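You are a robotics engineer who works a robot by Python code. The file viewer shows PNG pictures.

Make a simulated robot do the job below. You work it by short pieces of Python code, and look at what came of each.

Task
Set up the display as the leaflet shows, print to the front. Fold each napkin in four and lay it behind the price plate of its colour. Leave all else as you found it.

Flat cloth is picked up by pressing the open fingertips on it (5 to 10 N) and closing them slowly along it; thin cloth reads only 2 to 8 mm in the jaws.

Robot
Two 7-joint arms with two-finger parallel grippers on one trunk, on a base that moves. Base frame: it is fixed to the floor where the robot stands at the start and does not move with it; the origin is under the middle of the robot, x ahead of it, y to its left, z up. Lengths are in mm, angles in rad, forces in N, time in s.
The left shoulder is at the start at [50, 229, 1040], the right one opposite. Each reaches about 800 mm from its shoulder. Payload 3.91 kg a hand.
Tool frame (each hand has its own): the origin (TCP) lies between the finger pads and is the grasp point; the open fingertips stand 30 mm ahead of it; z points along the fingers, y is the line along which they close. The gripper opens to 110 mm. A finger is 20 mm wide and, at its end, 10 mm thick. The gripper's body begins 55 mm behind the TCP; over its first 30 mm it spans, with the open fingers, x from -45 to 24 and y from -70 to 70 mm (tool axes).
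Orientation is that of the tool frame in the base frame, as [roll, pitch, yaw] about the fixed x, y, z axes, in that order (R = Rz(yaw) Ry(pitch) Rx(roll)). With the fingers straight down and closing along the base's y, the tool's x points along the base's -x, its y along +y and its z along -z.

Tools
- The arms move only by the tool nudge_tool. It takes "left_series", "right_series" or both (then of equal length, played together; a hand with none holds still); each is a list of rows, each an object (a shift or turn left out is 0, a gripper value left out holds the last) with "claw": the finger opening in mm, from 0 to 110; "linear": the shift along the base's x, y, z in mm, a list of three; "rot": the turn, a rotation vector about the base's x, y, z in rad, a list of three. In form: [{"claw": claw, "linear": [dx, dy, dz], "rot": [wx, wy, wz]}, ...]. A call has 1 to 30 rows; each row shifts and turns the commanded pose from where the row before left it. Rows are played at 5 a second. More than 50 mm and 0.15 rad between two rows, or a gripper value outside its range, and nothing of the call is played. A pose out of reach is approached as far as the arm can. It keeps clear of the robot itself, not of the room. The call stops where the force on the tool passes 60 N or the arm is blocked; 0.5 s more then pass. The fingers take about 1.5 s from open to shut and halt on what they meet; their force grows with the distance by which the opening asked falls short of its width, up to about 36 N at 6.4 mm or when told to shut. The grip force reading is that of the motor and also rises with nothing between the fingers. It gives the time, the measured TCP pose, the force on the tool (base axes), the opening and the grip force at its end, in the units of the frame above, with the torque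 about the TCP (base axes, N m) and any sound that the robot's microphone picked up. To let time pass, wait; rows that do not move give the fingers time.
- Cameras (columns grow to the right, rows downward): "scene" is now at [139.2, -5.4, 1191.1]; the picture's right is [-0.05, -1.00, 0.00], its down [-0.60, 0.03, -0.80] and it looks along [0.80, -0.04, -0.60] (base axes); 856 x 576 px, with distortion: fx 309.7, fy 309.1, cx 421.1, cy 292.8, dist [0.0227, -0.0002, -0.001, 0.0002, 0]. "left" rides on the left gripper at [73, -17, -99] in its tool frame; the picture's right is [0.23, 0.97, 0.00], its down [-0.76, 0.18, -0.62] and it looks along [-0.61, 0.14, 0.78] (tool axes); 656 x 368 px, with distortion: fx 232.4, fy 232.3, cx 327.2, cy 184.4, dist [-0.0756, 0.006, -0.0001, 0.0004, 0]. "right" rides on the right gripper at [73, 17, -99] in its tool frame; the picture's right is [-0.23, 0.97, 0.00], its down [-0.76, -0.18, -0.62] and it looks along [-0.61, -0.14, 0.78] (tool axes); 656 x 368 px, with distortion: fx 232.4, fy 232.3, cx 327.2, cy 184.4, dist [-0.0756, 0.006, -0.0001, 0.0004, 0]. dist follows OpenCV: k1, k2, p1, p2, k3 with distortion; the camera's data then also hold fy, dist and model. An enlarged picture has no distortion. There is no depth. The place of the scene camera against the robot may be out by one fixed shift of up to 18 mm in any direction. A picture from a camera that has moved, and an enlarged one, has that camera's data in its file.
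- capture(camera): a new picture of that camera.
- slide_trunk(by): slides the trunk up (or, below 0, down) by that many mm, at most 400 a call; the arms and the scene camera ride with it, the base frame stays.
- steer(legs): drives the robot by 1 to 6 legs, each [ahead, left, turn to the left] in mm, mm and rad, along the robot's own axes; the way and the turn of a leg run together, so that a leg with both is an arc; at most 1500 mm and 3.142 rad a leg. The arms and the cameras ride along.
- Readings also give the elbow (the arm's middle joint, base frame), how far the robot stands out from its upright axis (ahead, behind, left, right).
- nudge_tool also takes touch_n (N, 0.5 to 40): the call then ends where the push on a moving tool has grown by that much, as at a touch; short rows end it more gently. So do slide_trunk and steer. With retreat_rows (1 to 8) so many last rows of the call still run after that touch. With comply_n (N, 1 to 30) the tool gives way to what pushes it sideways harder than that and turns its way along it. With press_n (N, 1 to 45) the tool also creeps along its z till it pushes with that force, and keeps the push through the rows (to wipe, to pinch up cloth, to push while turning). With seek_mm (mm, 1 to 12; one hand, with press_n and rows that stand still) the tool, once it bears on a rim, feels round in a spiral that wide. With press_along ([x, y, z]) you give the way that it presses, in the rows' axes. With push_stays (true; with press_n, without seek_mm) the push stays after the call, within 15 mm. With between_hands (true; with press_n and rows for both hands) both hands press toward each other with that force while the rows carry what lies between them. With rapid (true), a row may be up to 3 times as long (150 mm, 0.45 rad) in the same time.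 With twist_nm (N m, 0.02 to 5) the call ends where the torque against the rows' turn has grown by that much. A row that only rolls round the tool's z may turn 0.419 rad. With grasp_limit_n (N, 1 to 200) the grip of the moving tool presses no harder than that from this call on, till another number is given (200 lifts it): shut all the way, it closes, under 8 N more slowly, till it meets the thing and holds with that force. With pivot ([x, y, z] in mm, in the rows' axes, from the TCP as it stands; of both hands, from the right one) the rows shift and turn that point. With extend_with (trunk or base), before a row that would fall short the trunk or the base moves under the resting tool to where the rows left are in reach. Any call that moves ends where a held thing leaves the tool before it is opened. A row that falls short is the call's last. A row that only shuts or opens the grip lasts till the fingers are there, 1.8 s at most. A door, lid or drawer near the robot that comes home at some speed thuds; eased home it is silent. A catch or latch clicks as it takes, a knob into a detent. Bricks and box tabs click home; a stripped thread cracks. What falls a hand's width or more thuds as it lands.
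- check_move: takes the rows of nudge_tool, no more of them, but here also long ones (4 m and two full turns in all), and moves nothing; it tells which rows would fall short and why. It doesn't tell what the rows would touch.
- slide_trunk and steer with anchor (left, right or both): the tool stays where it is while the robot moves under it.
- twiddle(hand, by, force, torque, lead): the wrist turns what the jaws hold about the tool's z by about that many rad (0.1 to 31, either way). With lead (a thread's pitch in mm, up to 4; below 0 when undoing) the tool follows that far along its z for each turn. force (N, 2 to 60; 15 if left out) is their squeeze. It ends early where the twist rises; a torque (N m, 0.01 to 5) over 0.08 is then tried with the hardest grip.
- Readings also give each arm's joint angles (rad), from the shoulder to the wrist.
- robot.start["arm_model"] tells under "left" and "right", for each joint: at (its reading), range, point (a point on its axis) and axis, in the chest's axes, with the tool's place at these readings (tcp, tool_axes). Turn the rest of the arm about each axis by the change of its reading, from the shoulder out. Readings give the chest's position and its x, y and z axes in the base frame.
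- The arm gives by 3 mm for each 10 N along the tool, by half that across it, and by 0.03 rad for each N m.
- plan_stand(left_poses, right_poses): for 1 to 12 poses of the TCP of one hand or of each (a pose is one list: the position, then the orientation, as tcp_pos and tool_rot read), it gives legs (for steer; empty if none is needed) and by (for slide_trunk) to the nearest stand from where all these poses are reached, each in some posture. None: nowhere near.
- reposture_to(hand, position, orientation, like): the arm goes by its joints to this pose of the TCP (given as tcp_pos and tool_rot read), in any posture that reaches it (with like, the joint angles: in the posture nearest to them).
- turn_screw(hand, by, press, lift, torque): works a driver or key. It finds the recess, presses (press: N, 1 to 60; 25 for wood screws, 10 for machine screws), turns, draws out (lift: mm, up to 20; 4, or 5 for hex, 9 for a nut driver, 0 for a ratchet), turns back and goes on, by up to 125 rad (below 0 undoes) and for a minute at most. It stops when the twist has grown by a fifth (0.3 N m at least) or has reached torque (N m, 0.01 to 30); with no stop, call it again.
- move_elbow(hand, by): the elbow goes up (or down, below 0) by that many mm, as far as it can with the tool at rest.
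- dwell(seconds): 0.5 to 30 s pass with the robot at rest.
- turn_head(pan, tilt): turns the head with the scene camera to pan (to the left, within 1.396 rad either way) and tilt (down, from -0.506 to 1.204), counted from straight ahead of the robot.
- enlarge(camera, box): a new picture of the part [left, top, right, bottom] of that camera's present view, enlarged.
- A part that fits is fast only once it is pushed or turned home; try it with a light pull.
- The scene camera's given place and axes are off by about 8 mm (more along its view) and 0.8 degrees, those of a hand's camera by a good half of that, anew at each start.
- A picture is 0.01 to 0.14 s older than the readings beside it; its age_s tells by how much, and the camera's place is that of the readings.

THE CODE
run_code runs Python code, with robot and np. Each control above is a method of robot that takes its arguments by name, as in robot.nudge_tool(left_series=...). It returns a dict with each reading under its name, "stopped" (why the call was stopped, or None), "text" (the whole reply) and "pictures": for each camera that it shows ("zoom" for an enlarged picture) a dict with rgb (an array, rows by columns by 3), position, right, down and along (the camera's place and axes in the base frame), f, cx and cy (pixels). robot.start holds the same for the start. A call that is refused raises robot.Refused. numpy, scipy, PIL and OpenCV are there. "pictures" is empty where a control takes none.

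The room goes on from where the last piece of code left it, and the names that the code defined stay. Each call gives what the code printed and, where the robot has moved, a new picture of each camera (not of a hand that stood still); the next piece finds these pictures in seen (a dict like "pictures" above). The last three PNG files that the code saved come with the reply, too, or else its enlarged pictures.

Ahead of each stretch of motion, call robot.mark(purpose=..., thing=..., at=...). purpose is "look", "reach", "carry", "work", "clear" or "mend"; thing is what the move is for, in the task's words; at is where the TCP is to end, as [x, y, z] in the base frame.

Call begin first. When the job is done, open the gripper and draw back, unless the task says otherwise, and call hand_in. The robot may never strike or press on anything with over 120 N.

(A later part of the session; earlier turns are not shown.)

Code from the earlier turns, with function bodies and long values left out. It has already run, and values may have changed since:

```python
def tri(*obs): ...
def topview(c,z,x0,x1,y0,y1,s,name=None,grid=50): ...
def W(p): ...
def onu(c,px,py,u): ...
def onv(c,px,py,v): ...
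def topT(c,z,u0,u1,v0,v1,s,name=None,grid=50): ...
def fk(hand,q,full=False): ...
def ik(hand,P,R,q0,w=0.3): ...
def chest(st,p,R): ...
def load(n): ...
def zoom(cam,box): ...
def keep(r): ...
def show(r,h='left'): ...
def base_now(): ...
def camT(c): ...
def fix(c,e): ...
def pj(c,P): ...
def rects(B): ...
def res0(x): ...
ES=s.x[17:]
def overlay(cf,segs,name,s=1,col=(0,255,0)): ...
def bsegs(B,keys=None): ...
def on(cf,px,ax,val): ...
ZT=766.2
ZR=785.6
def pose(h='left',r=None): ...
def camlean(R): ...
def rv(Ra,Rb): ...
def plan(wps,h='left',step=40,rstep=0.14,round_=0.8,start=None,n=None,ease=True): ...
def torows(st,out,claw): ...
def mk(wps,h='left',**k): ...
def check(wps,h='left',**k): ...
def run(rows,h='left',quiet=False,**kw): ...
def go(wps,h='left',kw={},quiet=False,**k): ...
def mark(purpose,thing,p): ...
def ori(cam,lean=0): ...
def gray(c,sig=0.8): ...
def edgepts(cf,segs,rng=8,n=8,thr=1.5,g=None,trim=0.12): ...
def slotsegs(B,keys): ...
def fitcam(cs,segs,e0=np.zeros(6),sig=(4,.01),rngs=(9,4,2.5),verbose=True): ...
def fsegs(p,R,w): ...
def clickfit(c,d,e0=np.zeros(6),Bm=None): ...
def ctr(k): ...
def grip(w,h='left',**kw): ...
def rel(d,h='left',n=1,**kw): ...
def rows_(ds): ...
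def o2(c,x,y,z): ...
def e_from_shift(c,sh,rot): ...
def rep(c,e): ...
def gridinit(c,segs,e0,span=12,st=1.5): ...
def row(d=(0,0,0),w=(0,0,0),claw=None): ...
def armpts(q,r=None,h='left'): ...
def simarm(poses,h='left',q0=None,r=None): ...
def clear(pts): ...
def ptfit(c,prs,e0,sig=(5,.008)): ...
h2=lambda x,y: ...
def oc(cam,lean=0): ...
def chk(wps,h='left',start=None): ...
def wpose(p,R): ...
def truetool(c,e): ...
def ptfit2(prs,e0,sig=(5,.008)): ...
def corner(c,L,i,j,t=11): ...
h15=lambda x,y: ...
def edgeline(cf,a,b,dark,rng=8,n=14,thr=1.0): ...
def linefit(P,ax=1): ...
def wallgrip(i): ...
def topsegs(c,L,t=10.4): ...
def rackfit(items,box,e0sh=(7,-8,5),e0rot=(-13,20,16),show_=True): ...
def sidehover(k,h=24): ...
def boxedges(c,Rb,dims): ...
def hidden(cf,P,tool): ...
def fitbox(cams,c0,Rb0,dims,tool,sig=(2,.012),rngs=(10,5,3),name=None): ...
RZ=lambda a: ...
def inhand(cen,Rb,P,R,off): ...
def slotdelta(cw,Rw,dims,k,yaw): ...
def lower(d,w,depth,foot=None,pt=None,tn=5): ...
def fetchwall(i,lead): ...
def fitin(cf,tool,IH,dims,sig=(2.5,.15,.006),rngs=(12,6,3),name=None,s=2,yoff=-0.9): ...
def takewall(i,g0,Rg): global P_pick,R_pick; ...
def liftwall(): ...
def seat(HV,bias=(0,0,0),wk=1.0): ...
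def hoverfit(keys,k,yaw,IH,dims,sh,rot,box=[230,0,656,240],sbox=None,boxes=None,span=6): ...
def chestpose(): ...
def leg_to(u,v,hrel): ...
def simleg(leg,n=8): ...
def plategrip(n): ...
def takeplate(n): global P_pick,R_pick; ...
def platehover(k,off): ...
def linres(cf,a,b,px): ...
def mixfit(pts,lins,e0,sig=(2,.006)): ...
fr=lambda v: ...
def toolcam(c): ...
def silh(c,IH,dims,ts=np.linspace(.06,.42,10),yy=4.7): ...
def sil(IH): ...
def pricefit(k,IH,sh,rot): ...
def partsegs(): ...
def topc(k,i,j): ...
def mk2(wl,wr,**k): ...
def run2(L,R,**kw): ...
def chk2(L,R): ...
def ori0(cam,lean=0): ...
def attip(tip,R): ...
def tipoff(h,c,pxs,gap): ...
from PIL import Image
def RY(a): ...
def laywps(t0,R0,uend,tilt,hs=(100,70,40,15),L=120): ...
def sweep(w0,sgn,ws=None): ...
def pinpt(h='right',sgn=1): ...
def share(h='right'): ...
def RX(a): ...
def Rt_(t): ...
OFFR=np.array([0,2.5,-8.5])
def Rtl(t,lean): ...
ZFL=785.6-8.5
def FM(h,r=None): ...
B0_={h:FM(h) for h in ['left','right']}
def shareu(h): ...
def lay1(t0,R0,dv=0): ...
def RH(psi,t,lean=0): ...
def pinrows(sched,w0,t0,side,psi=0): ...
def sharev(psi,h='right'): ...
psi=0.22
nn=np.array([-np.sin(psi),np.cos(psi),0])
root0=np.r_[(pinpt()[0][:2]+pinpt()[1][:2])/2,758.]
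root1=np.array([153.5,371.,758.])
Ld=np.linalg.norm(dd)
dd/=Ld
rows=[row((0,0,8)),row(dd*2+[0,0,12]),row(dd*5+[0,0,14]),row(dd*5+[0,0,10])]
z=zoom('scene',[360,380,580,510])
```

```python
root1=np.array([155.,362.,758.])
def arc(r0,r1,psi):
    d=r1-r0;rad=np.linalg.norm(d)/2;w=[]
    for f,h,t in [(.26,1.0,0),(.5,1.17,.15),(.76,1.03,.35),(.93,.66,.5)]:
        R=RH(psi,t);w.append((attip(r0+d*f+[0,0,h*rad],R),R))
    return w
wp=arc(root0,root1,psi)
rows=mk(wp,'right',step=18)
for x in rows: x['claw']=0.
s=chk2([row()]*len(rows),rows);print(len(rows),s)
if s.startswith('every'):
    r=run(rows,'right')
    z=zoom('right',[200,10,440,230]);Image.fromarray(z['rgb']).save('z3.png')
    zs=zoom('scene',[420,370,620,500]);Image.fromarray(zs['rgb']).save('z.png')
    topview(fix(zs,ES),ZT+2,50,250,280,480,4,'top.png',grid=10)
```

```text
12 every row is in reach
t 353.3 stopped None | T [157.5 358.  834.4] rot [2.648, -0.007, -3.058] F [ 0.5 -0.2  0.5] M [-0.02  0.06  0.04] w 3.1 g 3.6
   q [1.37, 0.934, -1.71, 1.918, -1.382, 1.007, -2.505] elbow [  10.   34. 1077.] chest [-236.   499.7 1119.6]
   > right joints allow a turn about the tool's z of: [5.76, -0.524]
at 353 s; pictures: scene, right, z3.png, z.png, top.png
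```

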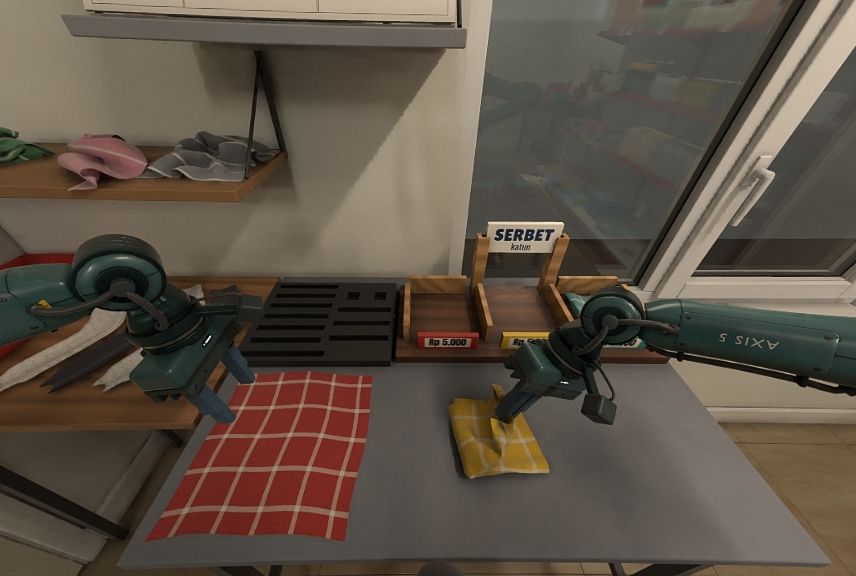

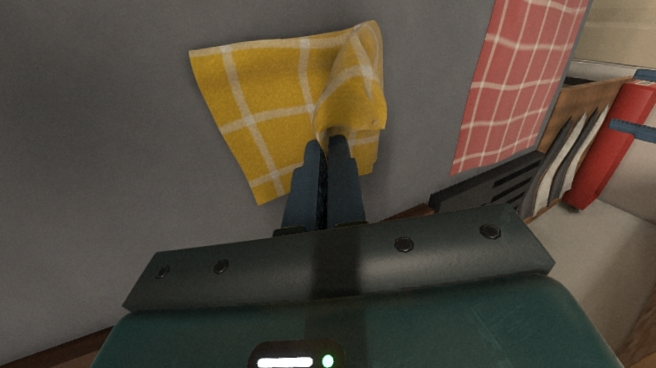

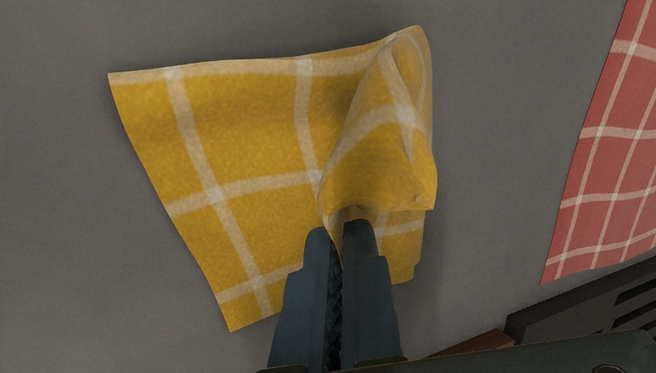

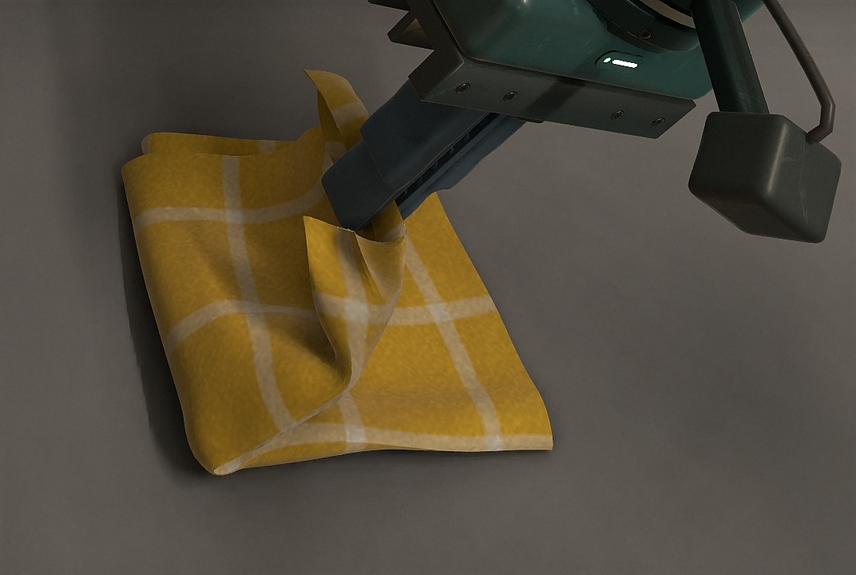

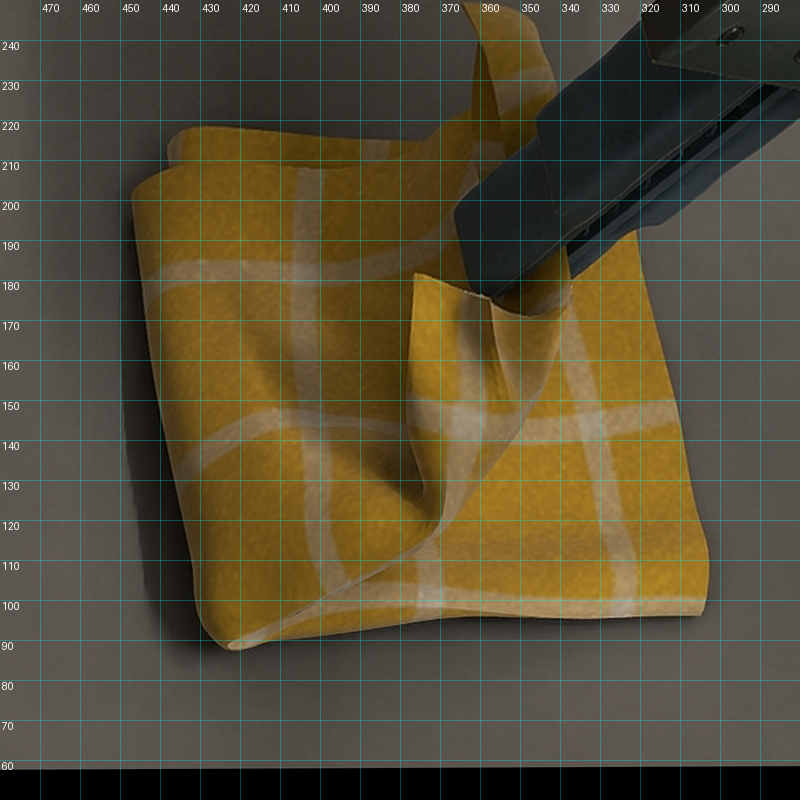

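```python
def setdown(root1,psi):
    nn=np.array([-np.sin(psi),np.cos(psi),0])
    Rf=RH(psi,.6)
    r=go([(attip(root1+[0,0,17],Rf),Rf)],'right',step=15,quiet=True)
    y=Rf[:,1]*np.sign(Rf[1,1])
    r=run([row(y*5.5,claw=14),row(y*7,claw=28),row(y*6,claw=40)],'right',quiet=True)
    p,R=pose('right')
    Rg=RH(psi,.3)
    return go([(p-nn*22+[0,0,6],Rf),(p-nn*38+[0,0,24],Rf),(p-nn*28+[0,0,52],Rg)],'right',step=20)
r=setdown(root1,psi)
zr=zoom('right',[200,10,440,220]);Image.fromarray(zr['rgb']).save('z3.png')
zs=zoom('scene',[420,375,600,495]);Image.fromarray(zs['rgb']).save('z.png')
topview(fix(zs,ES),ZT+8,50,250,280,480,4,'top.png',grid=10)
```

```text
t 357.1 stopped None | T [161.2 333.1 863.1] rot [2.848, 0.0, -3.058] F [ 0.9 -0.4  0.3] M [0.03 0.09 0.03] w 39.9 g 0.0
   q [1.489, 0.939, -1.724, 1.983, -1.494, 1.178, -2.363] elbow [  12.   32. 1101.] chest [-236.3  499.7 1120.5]
   > right joints allow a turn about the tool's z of: [5.411, -0.524]
at 357 s; pictures: scene, right, z3.png, z.png, top.png
```

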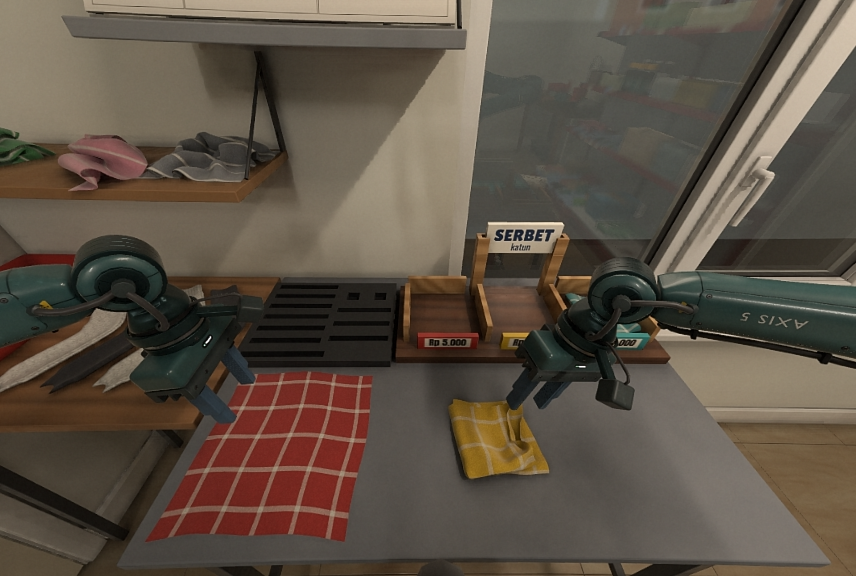

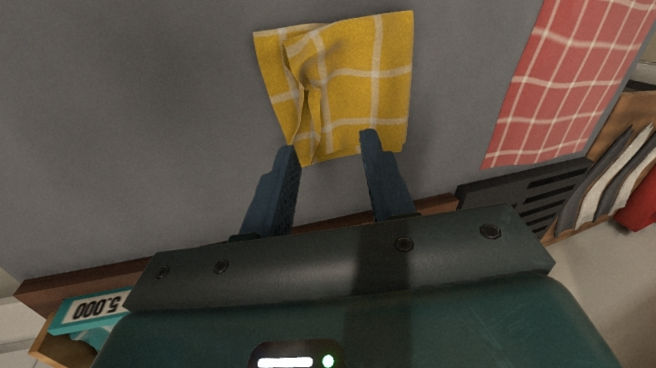

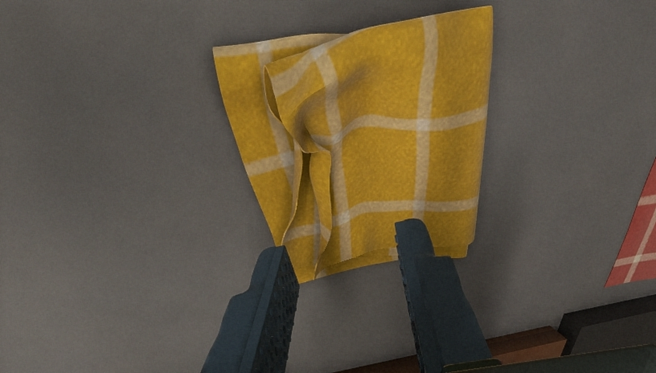

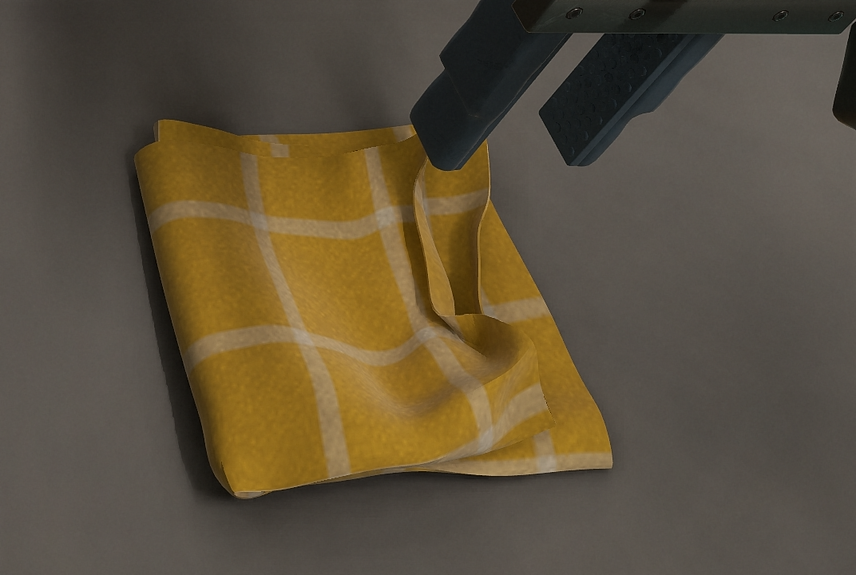

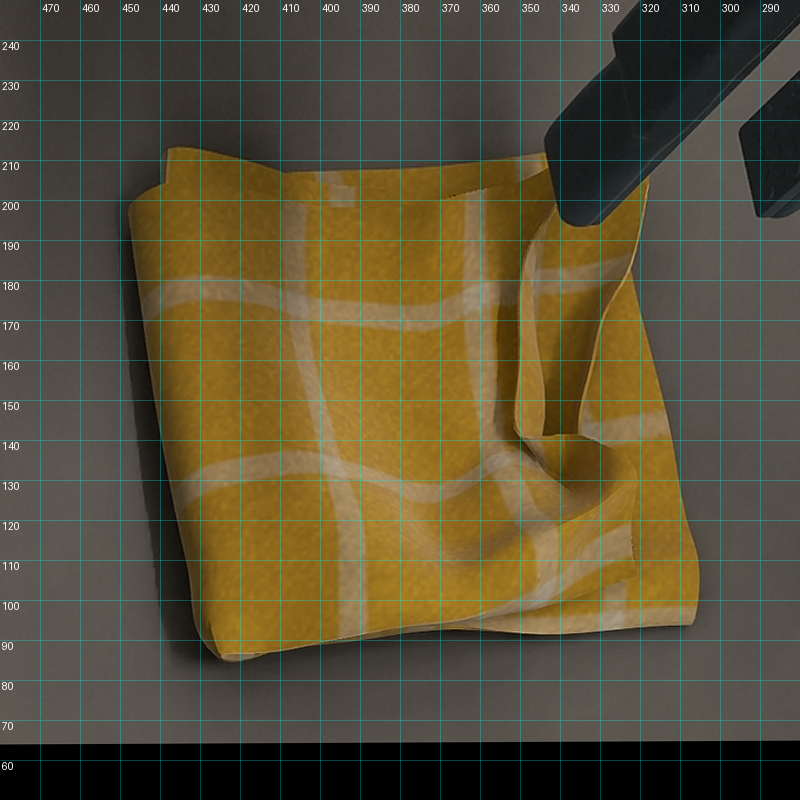

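```python
Rb_=RH(psi,-.11);P_=np.array([163.,381.,758.])
mark('work','yellow napkin, smooth the hem flat',attip(P_-nn*37+[0,0,3],Rb_))
wp=[(attip(P_+[0,-8,56],RH(psi,.05)),RH(psi,.05)),(attip(P_+[0,0,32],Rb_),Rb_),(attip(P_+[0,0,6.5],Rb_),Rb_)]
rows=mk(wp,'right',step=22)
for x in rows: x['claw']=0.
r=run(rows,'right',quiet=True)
r=run([row(claw=0)]*5+[row(-nn*4.5)]*4+[row()],'right',press_n=4.5)
zs=zoom('scene',[420,375,600,495]);Image.fromarray(zs['rgb']).save('z0.png')
rows=pinrows([(13,-.075),(20,-.06),(27,-.05),(34,-.044),(41,-.038)],0,-.11,1,psi)
r=run(rows+[row(claw=41)]*1,'right',press_n=5)
z=zoom('right',[200,0,460,230]);Image.fromarray(z['rgb']).save('z3.png')
zs=zoom('scene',[420,375,600,495]);Image.fromarray(zs['rgb']).save('z.png')
```

```text
t 361.0 stopped None | T [166.2 366.3 789.4] rot [-3.04, -0.002, -3.056] F [0.1 1.3 3.2] M [ 0.04  0.09 -0.01] w 0.0 g 28.1
   q [1.491, 0.576, -1.934, 1.878, -1.812, 1.3, -2.0] elbow [  82.  117. 1089.] chest [-236.6  499.8 1117.5]
   > right joints allow a turn about the tool's z of: [5.411, -1.047]
t 362.7 stopped None | T [171.2 345.1 789.6] rot [-3.11, -0.005, -3.06] F [0.  1.2 2.7] M [0.05 0.08 0.  ] w 40.9 g 0.5
   q [1.484, 0.675, -1.92, 1.883, -1.782, 1.241, -2.101] elbow [  65.   92. 1089.] chest [-236.5  500.  1117.5]
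   > right joints allow a turn about the tool's z of: [5.236, -0.873]
at 363 s; pictures: scene, right, z0.png, z3.png, z.png
```

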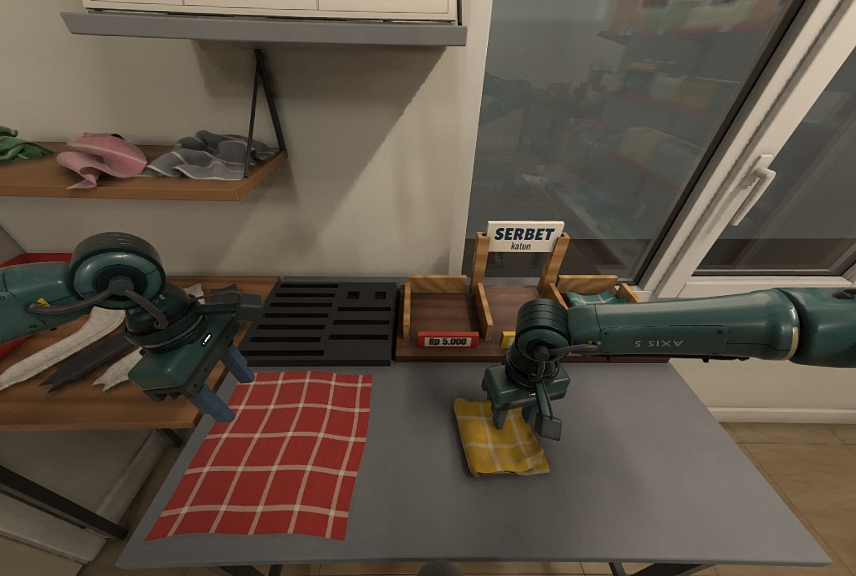

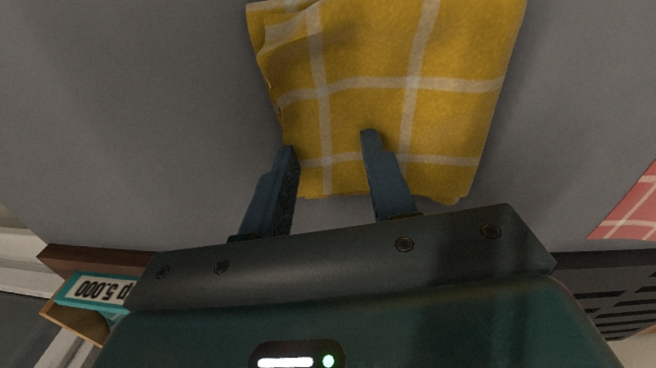

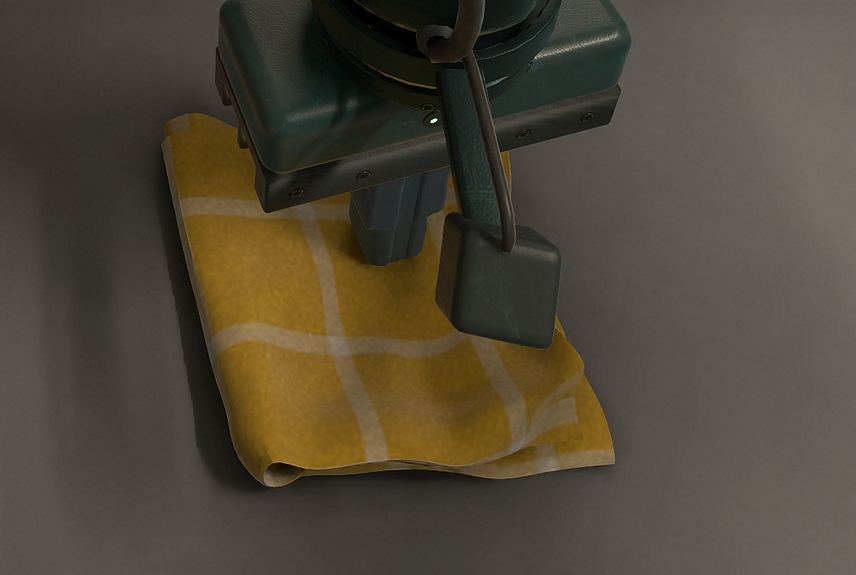

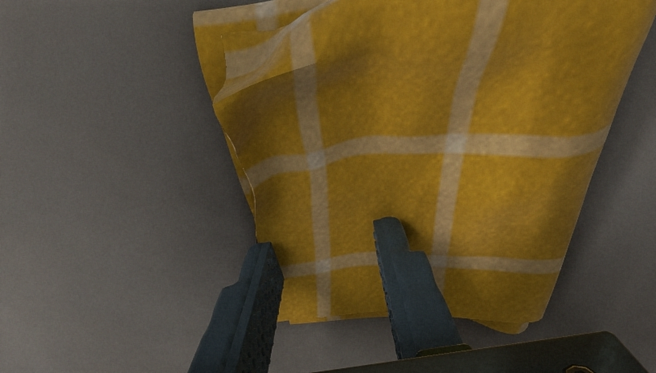

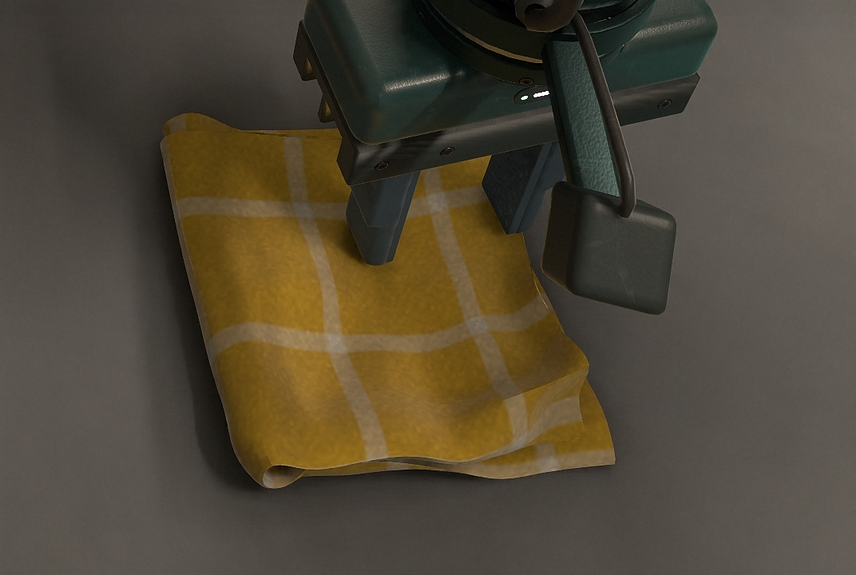

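```python
psi=0.15;nn=np.array([-np.sin(psi),np.cos(psi),0]);ee=np.array([np.cos(psi),np.sin(psi),0])
A_=np.array([147.,433.,758.]);Rc_=RH(psi,-.04);tipc=A_-nn*16
p,R=pose('right')
mark('reach','yellow napkin, by its second fold',attip(tipc,Rc_))
wp=[(p+[0,3,36],None),(attip(tipc+[0,-8,42],Rc_),Rc_),(attip(tipc+[0,0,28],Rc_),Rc_)]
rows=mk(wp,'right',step=24)
for i,x in enumerate(rows):
    if i>=3: x['claw']=48.
r=run(rows,'right')
print(pinpt())
zr=zoom('right',[170,0,470,230]);Image.fromarray(zr['rgb']).save('z3.png')
c=fix(robot.capture(camera='right')['pictures']['right'],np.zeros(6))
topview(c,758+10,50,240,280,490,4,'top_right.png',grid=10)
zs=zoom('scene',[420,375,600,495]);Image.fromarray(zs['rgb']).save('z.png')
```

```text
t 364.6 stopped None | T [149.7 417.1 815.1] rot [-3.103, 0.0, -3.13] F [0.4 0.1 0.4] M [-0.01  0.05  0.  ] w 47.9 g 0.1
   q [1.499, 0.492, -1.859, 1.909, -1.752, 1.326, -1.836] elbow [  95.  141. 1092.] chest [-236.4  499.8 1117.5]
   > right joints allow a turn about the tool's z of: [4.887, -1.047]
(array([153.4 , 392.26, 786.05]), array([146.34, 439.6 , 784.2 ]), 0.0386)
at 365 s; pictures: scene, right, z3.png, top_right.png, z.png
```

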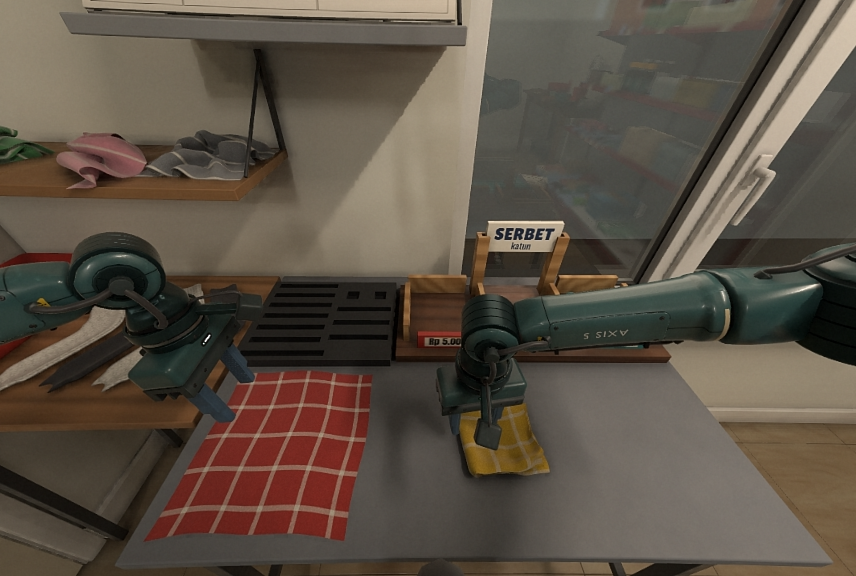

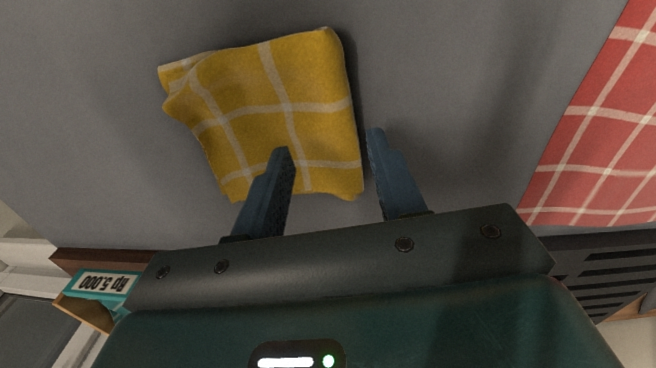

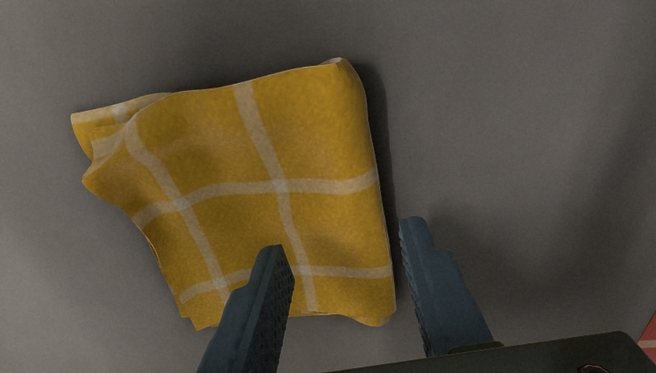

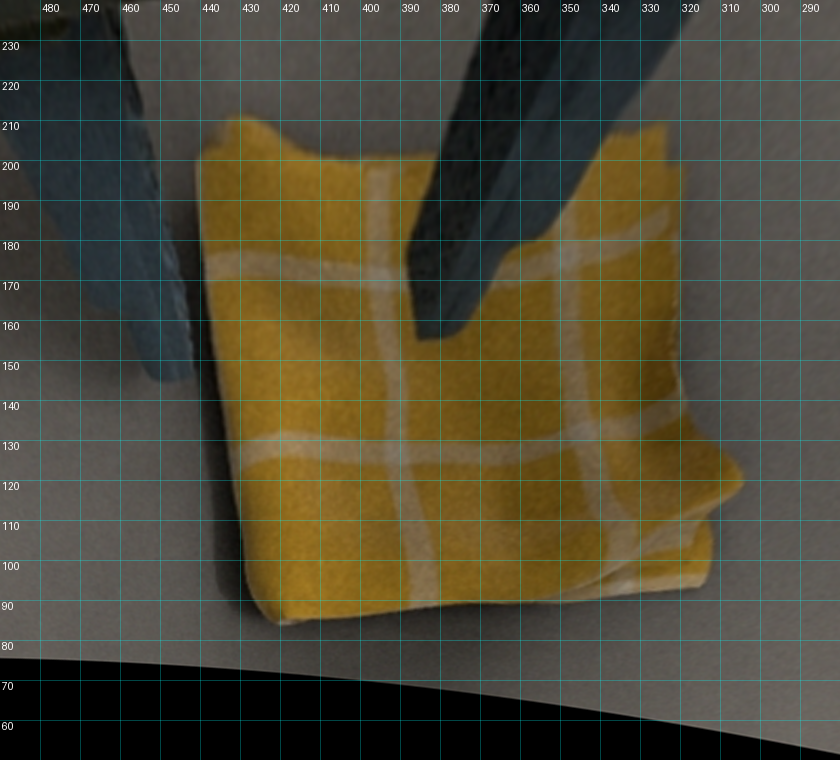

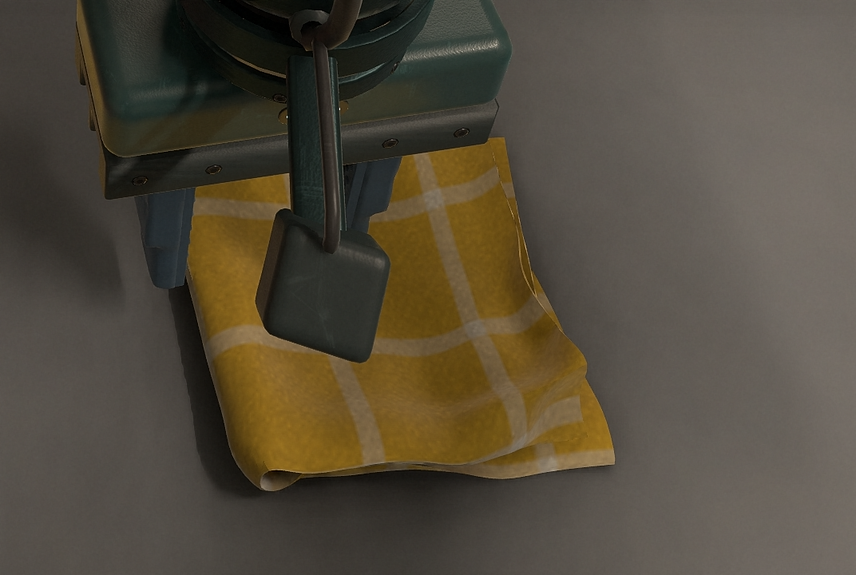

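```python
B0_['right']=FM('right')
r=run([row(nn*2+[0,0,-8]),row((0,0,-9)),row((0,0,-6))],'right',quiet=True)
r=run([row()]*5,'right',press_n=7)
sh=sharev(psi);print(pinpt(),sh)
t0=-.04;dt=0.012 if sh>5 else 0
sched=[(43,-.043+dt),(38,-.047+dt),(33,-.052+dt),(28,-.06+dt),(23,-.07+dt),(18,-.085+dt),(14,-.1+dt),(5,-.13,0)]
rows=[row(-nn*1.5)]+pinrows(sched,48,t0,-1,psi)
r=run(rows+[row(claw=0)]*2,'right',press_n=7)
print(pinpt(),sharev(psi))
z=zoom('right',[220,20,460,220]);Image.fromarray(z['rgb']).save('z2.png')
mark('carry','yellow napkin',attip([410,308,ZFL+14],Rtl(-.45,.15)))
r=run([row((0,0,8)),row(-nn*2+[0,0,12]),row(-nn*4+[0,0,16]),row(-nn*4+[0,0,14])],'right')
z=zoom('right',[200,20,440,230]);Image.fromarray(z['rgb']).save('z3.png')
zs=zoom('scene',[420,375,600,495]);Image.fromarray(zs['rgb']).save('z.png')
```

```text
t 366.9 stopped None | T [149.1 419.4 787.8] rot [-3.102, 0.002, -3.13] F [-0.5  0.2  7.8] M [-0.03  0.12 -0.01] w 47.9 g 0.0
   q [1.447, 0.468, -1.888, 1.869, -1.808, 1.29, -1.833] elbow [  96.  147. 1076.] chest [-236.7  499.9 1117.5]
   > right joints allow a turn about the tool's z of: [5.236, -1.222]
(array([152.84, 394.57, 758.77]), array([145.78, 441.91, 756.88]), 0.0396) -2.5
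t 369.3 stopped None | T [152.3 400.5 788.3] rot [-3.013, 0.01, -3.124] F [0.8 2.5 6.1] M [ 0.07  0.08 -0.03] w 4.2 g 3.6
   q [1.471, 0.469, -1.92, 1.876, -1.829, 1.347, -1.822] elbow [  97.  147. 1082.] chest [-236.6  500.  1117.5]
   > right joints allow a turn about the tool's z of: [5.236, -1.222]
(array([153.49, 394.65, 758.82]), array([152.85, 398.77, 758.28]), 0.1286) 1.5
t 370.5 stopped None | T [153.3 388.4 835.7] rot [-3.011, 0.007, -3.126] F [0.6 0.4 0.1] M [-0.05  0.06 -0.01] w 2.7 g 36.1
   q [1.559, 0.532, -1.866, 1.953, -1.74, 1.419, -1.847] elbow [  90.  129. 1108.] chest [-236.4  499.8 1117.4]
   > right joints allow a turn about the tool's z of: [4.887, -1.047]
at 371 s; pictures: scene, right, z2.png, z3.png, z.png
```

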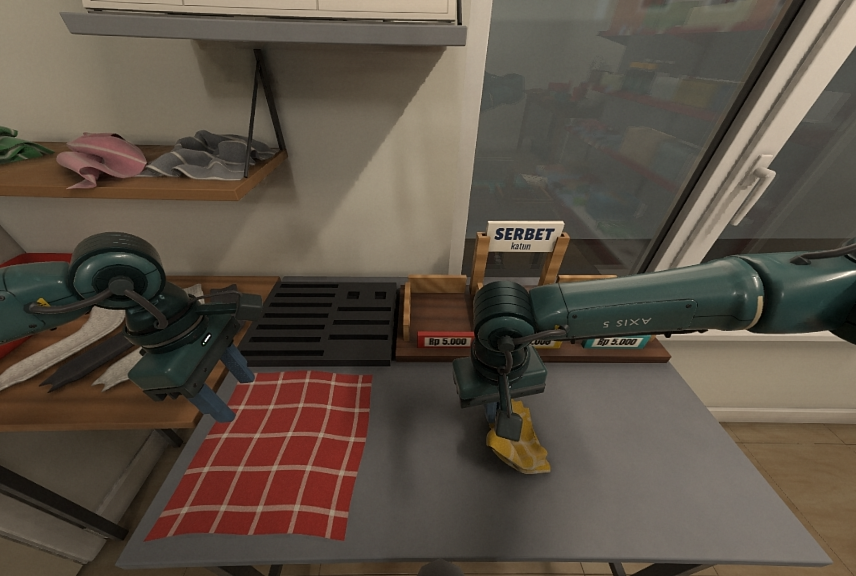

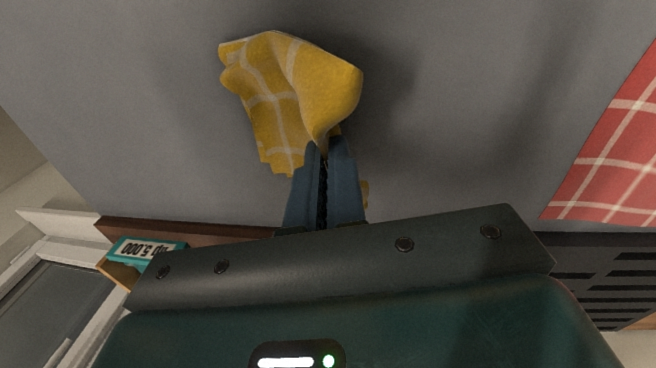

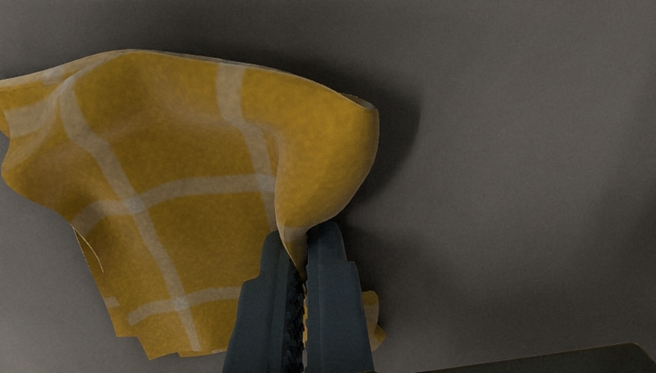

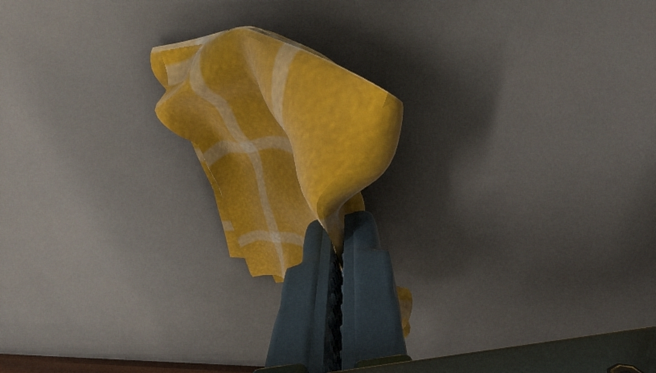

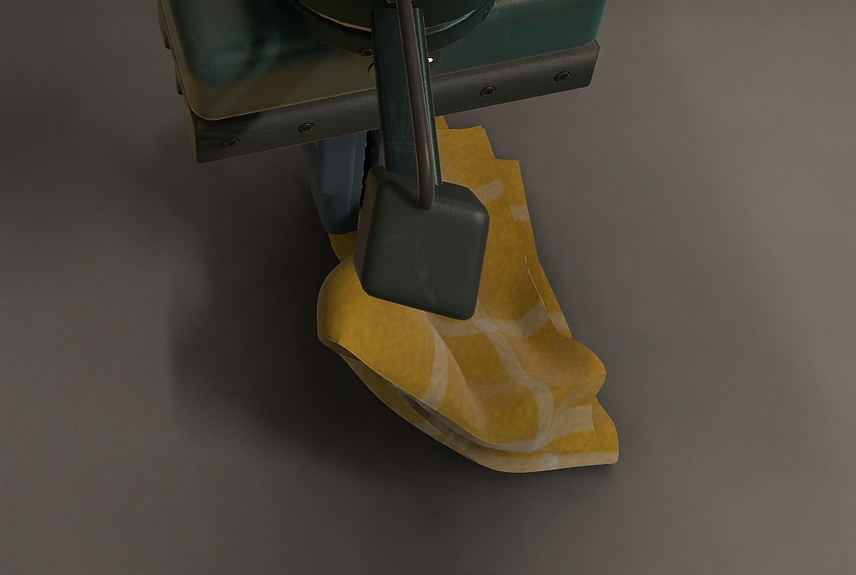

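```python
Ra=Rtl(-.12,.15);R1=RH(psi,-.13)
wp=[(attip([156,385,758+115],R1),R1),(attip([200,330,758+185],RH(.1,-.13,.05)),RH(.1,-.13,.05)),(attip([330,200,ZFL+175],Ra),Ra),(attip([412,165,ZFL+168],Ra),Ra),(attip([412,163,ZFL+150],Ra),Ra)]
rows=mk(wp,'right',step=30)
s=chk2([row()]*len(rows),rows);print(len(rows),s)
if s.startswith('every'):
    r=run(rows,'right')
    zr=zoom('right',[170,0,470,230]);Image.fromarray(zr['rgb']).save('z3.png')
    zs=zoom('scene',[490,230,660,365]);Image.fromarray(zs['rgb']).save('z.png')
```

```text
17 every row is in reach
t 374.3 stopped None | T [407.9 166.5 955.4] rot [-3.018, 0.141, 3.024] F [0.4 0.1 0.3] M [-0.01  0.06  0.01] w 2.7 g 36.1
   q [1.67, 0.55, -1.709, 0.836, -1.609, 1.461, -2.862] elbow [  87.  126. 1142.] chest [-236.3  499.7 1117. ]
   > right joints allow a turn about the tool's z of: [5.76, 0.0]
at 374 s; pictures: scene, right, z3.png, z.png
```

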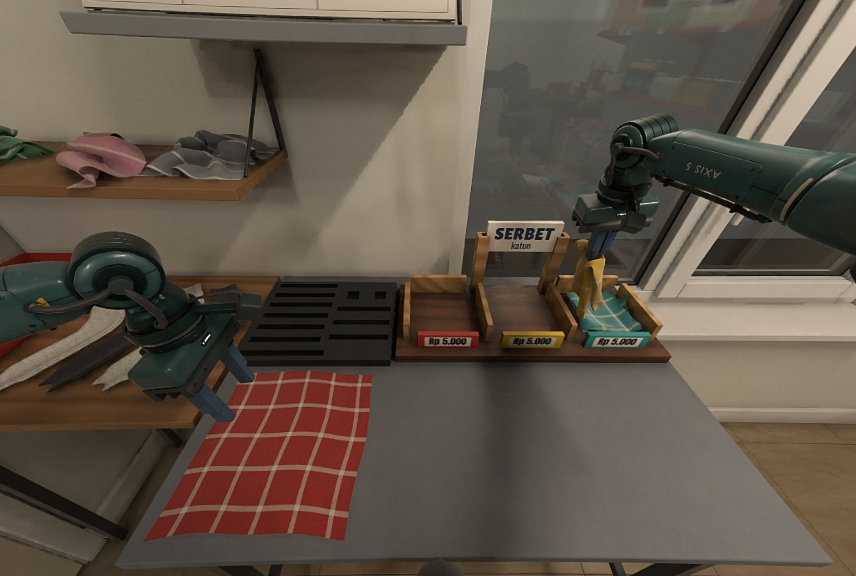

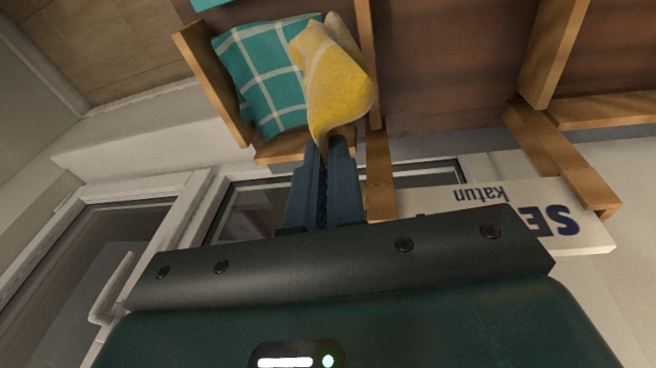

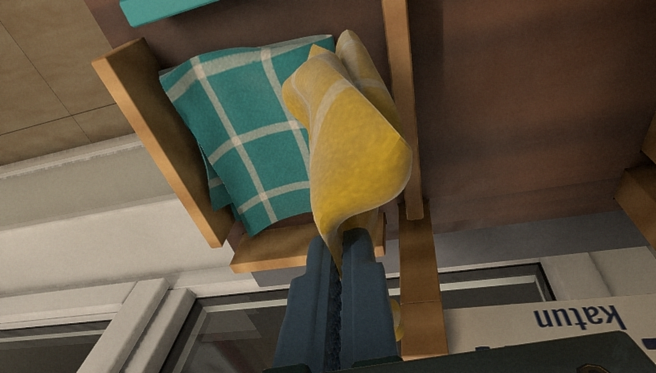

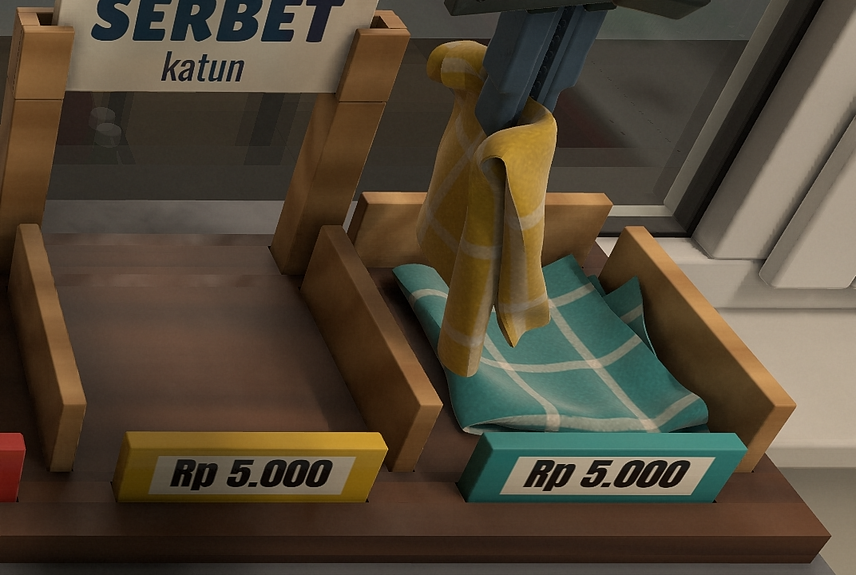

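```python
cs_=fix(zs,ES);cr2=fix(zr,np.zeros(6));cr2['position']=cr2['position']-OFFR
for nm,a,b in [('left tube end',(462,376),(346,31)),('right tube end',(513,346),(313,46)),('centre',(490,150),(410,155)),('teal centre',(466,430),(333,37))]:
    P,e=tri((cs_,*a),(cr2,*b));print(nm,(P-[0,0,ZR]).round(1),e)
p,R=pose('right');print('tip',(p+R[:,2]*30-OFFR-[0,0,ZR]).round(1))
for px in [(420,245),(428,65)]: print(px,(on(cs_,px,0,470)-[0,0,ZR]).round())
overlay(cr2,partsegs(),'ov.png',2)
```

```text
left tube end [357.3 169.3  48. ] [2.5, 2.5]
right tube end [355.4 154.7  69.8] [1.5, 1.5]
centre [369.1 193.9 167.9] [2.0, 2.0]
teal centre [363.3 154.    7.1] [0.2, 0.2]
tip [412.2 160.4 148.8]
(420, 245) [470. 147.  41.]
(428, 65) [470. 178. 152.]
at 374 s; pictures: ov.png
```

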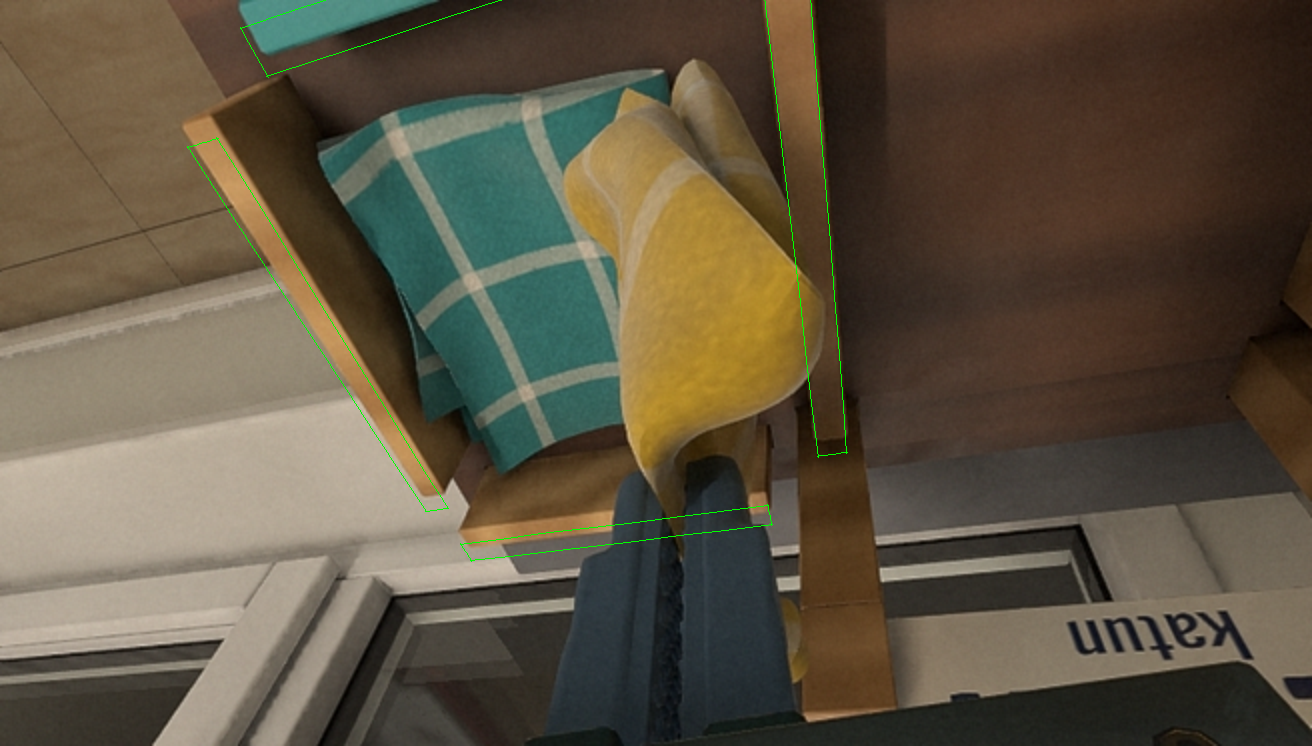

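```python
Ra=Rtl(-.14,.17);Rb=Rtl(-.25,.2);Rb2=Rtl(-.38,.2);Rc=Rtl(-.45,.2)
U_=411
wp=[(attip([U_,168,ZFL+129],Ra),Ra),(attip([U_,184,ZFL+116],Ra),Ra),(attip([U_,213,ZFL+104],Rb),Rb),(attip([U_,244,ZFL+86],Rb2),Rb2),(attip([U_,267,ZFL+57],Rc),Rc),(attip([U_,283,ZFL+32],Rc),Rc),(attip([U_,310,ZFL+18],Rc),Rc)]
rows=mk(wp,'right',step=14)
s=chk2([row()]*len(rows),rows);print(len(rows),s)
if s.startswith('every'):
    r=run(rows,'right')
    zr=zoom('right',[170,0,470,230]);Image.fromarray(zr['rgb']).save('z3.png')
    zs=zoom('scene',[475,270,590,352]);Image.fromarray(zs['rgb']).save('z.png')
```

```text
17 every row is in reach
t 379.0 stopped None | T [404.8 323.6 821.7] rot [-2.686, 0.183, 3.093] F [0.2 0.1 0.6] M [0.06 0.04 0.  ] w 2.7 g 35.8
   q [1.461, 0.115, -1.895, 0.744, -1.883, 1.381, -2.445] elbow [ 122.  254. 1077.] chest [-236.4  499.8 1117. ]
   > right joints allow a turn about the tool's z of: [5.585, -0.524]
at 379 s; pictures: scene, right, z3.png, z.png
```

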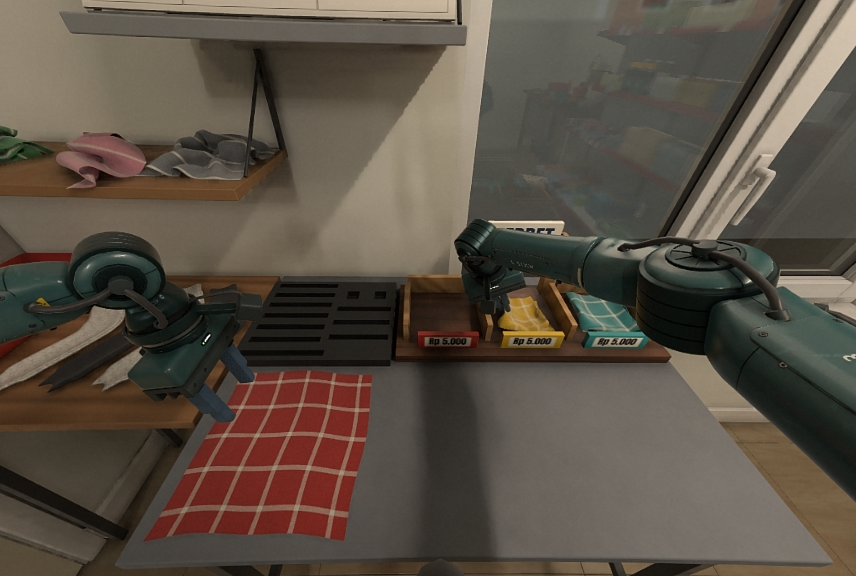

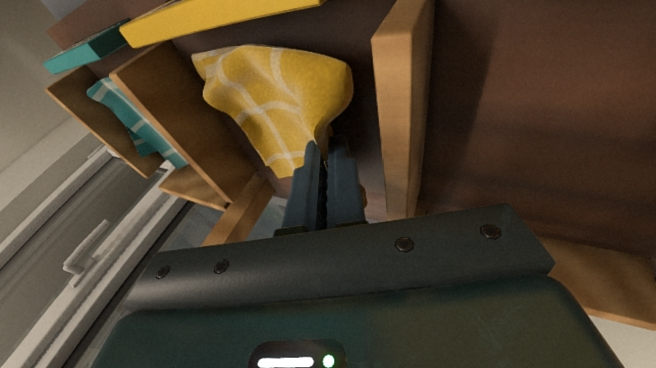

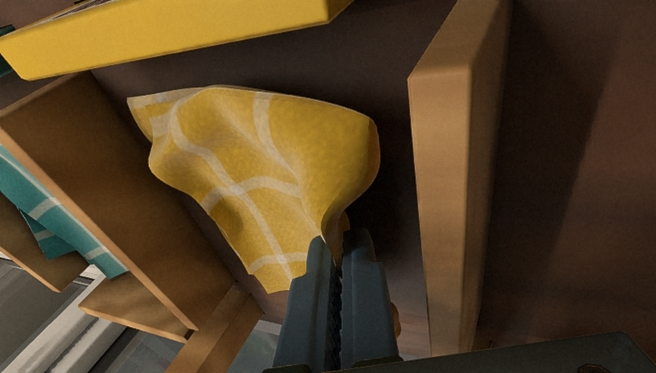

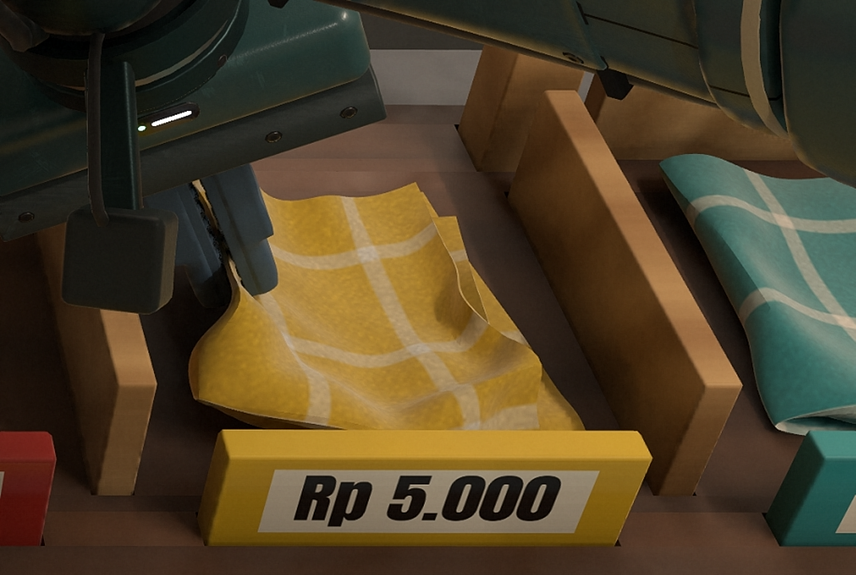

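```python
p,R=pose('right');y=R[:,1]*np.sign(R[1,1])
mark('clear','yellow napkin',p+[-50,15,85])
r=run([row((3,-5,-3)),row((2,-3,-3)),row(-y*3,claw=14),row(-y*5,claw=28),row(claw=28)],'right',quiet=True)
p,R=pose('right')
r=go([(p-R[:,2]*35,None),(p+[-50,12,85],Rtl(-.15,.15))],'right',step=22)
zr=zoom('right',[170,0,470,230]);Image.fromarray(zr['rgb']).save('z3.png')
zs=zoom('scene',[475,270,590,352]);Image.fromarray(zs['rgb']).save('z.png')
cr2=fix(zr,np.zeros(6));cr2['position']=cr2['position']-OFFR
topview(cr2,ZR+8,320,520,180,380,4,'top_right.png',grid=10)
```

```text
t 382.2 stopped None | T [359.9 320.2 904.6] rot [-2.988, 0.155, 3.025] F [0.4 0.1 0.4] M [ 0.    0.06 -0.01] w 27.9 g 0.0
   q [1.628, 0.44, -1.763, 1.22, -1.682, 1.426, -2.353] elbow [ 103.  156. 1130.] chest [-236.4  499.8 1117.1]
   > right joints allow a turn about the tool's z of: [5.411, -0.524]
at 382 s; pictures: scene, right, z3.png, z.png, top_right.png
```

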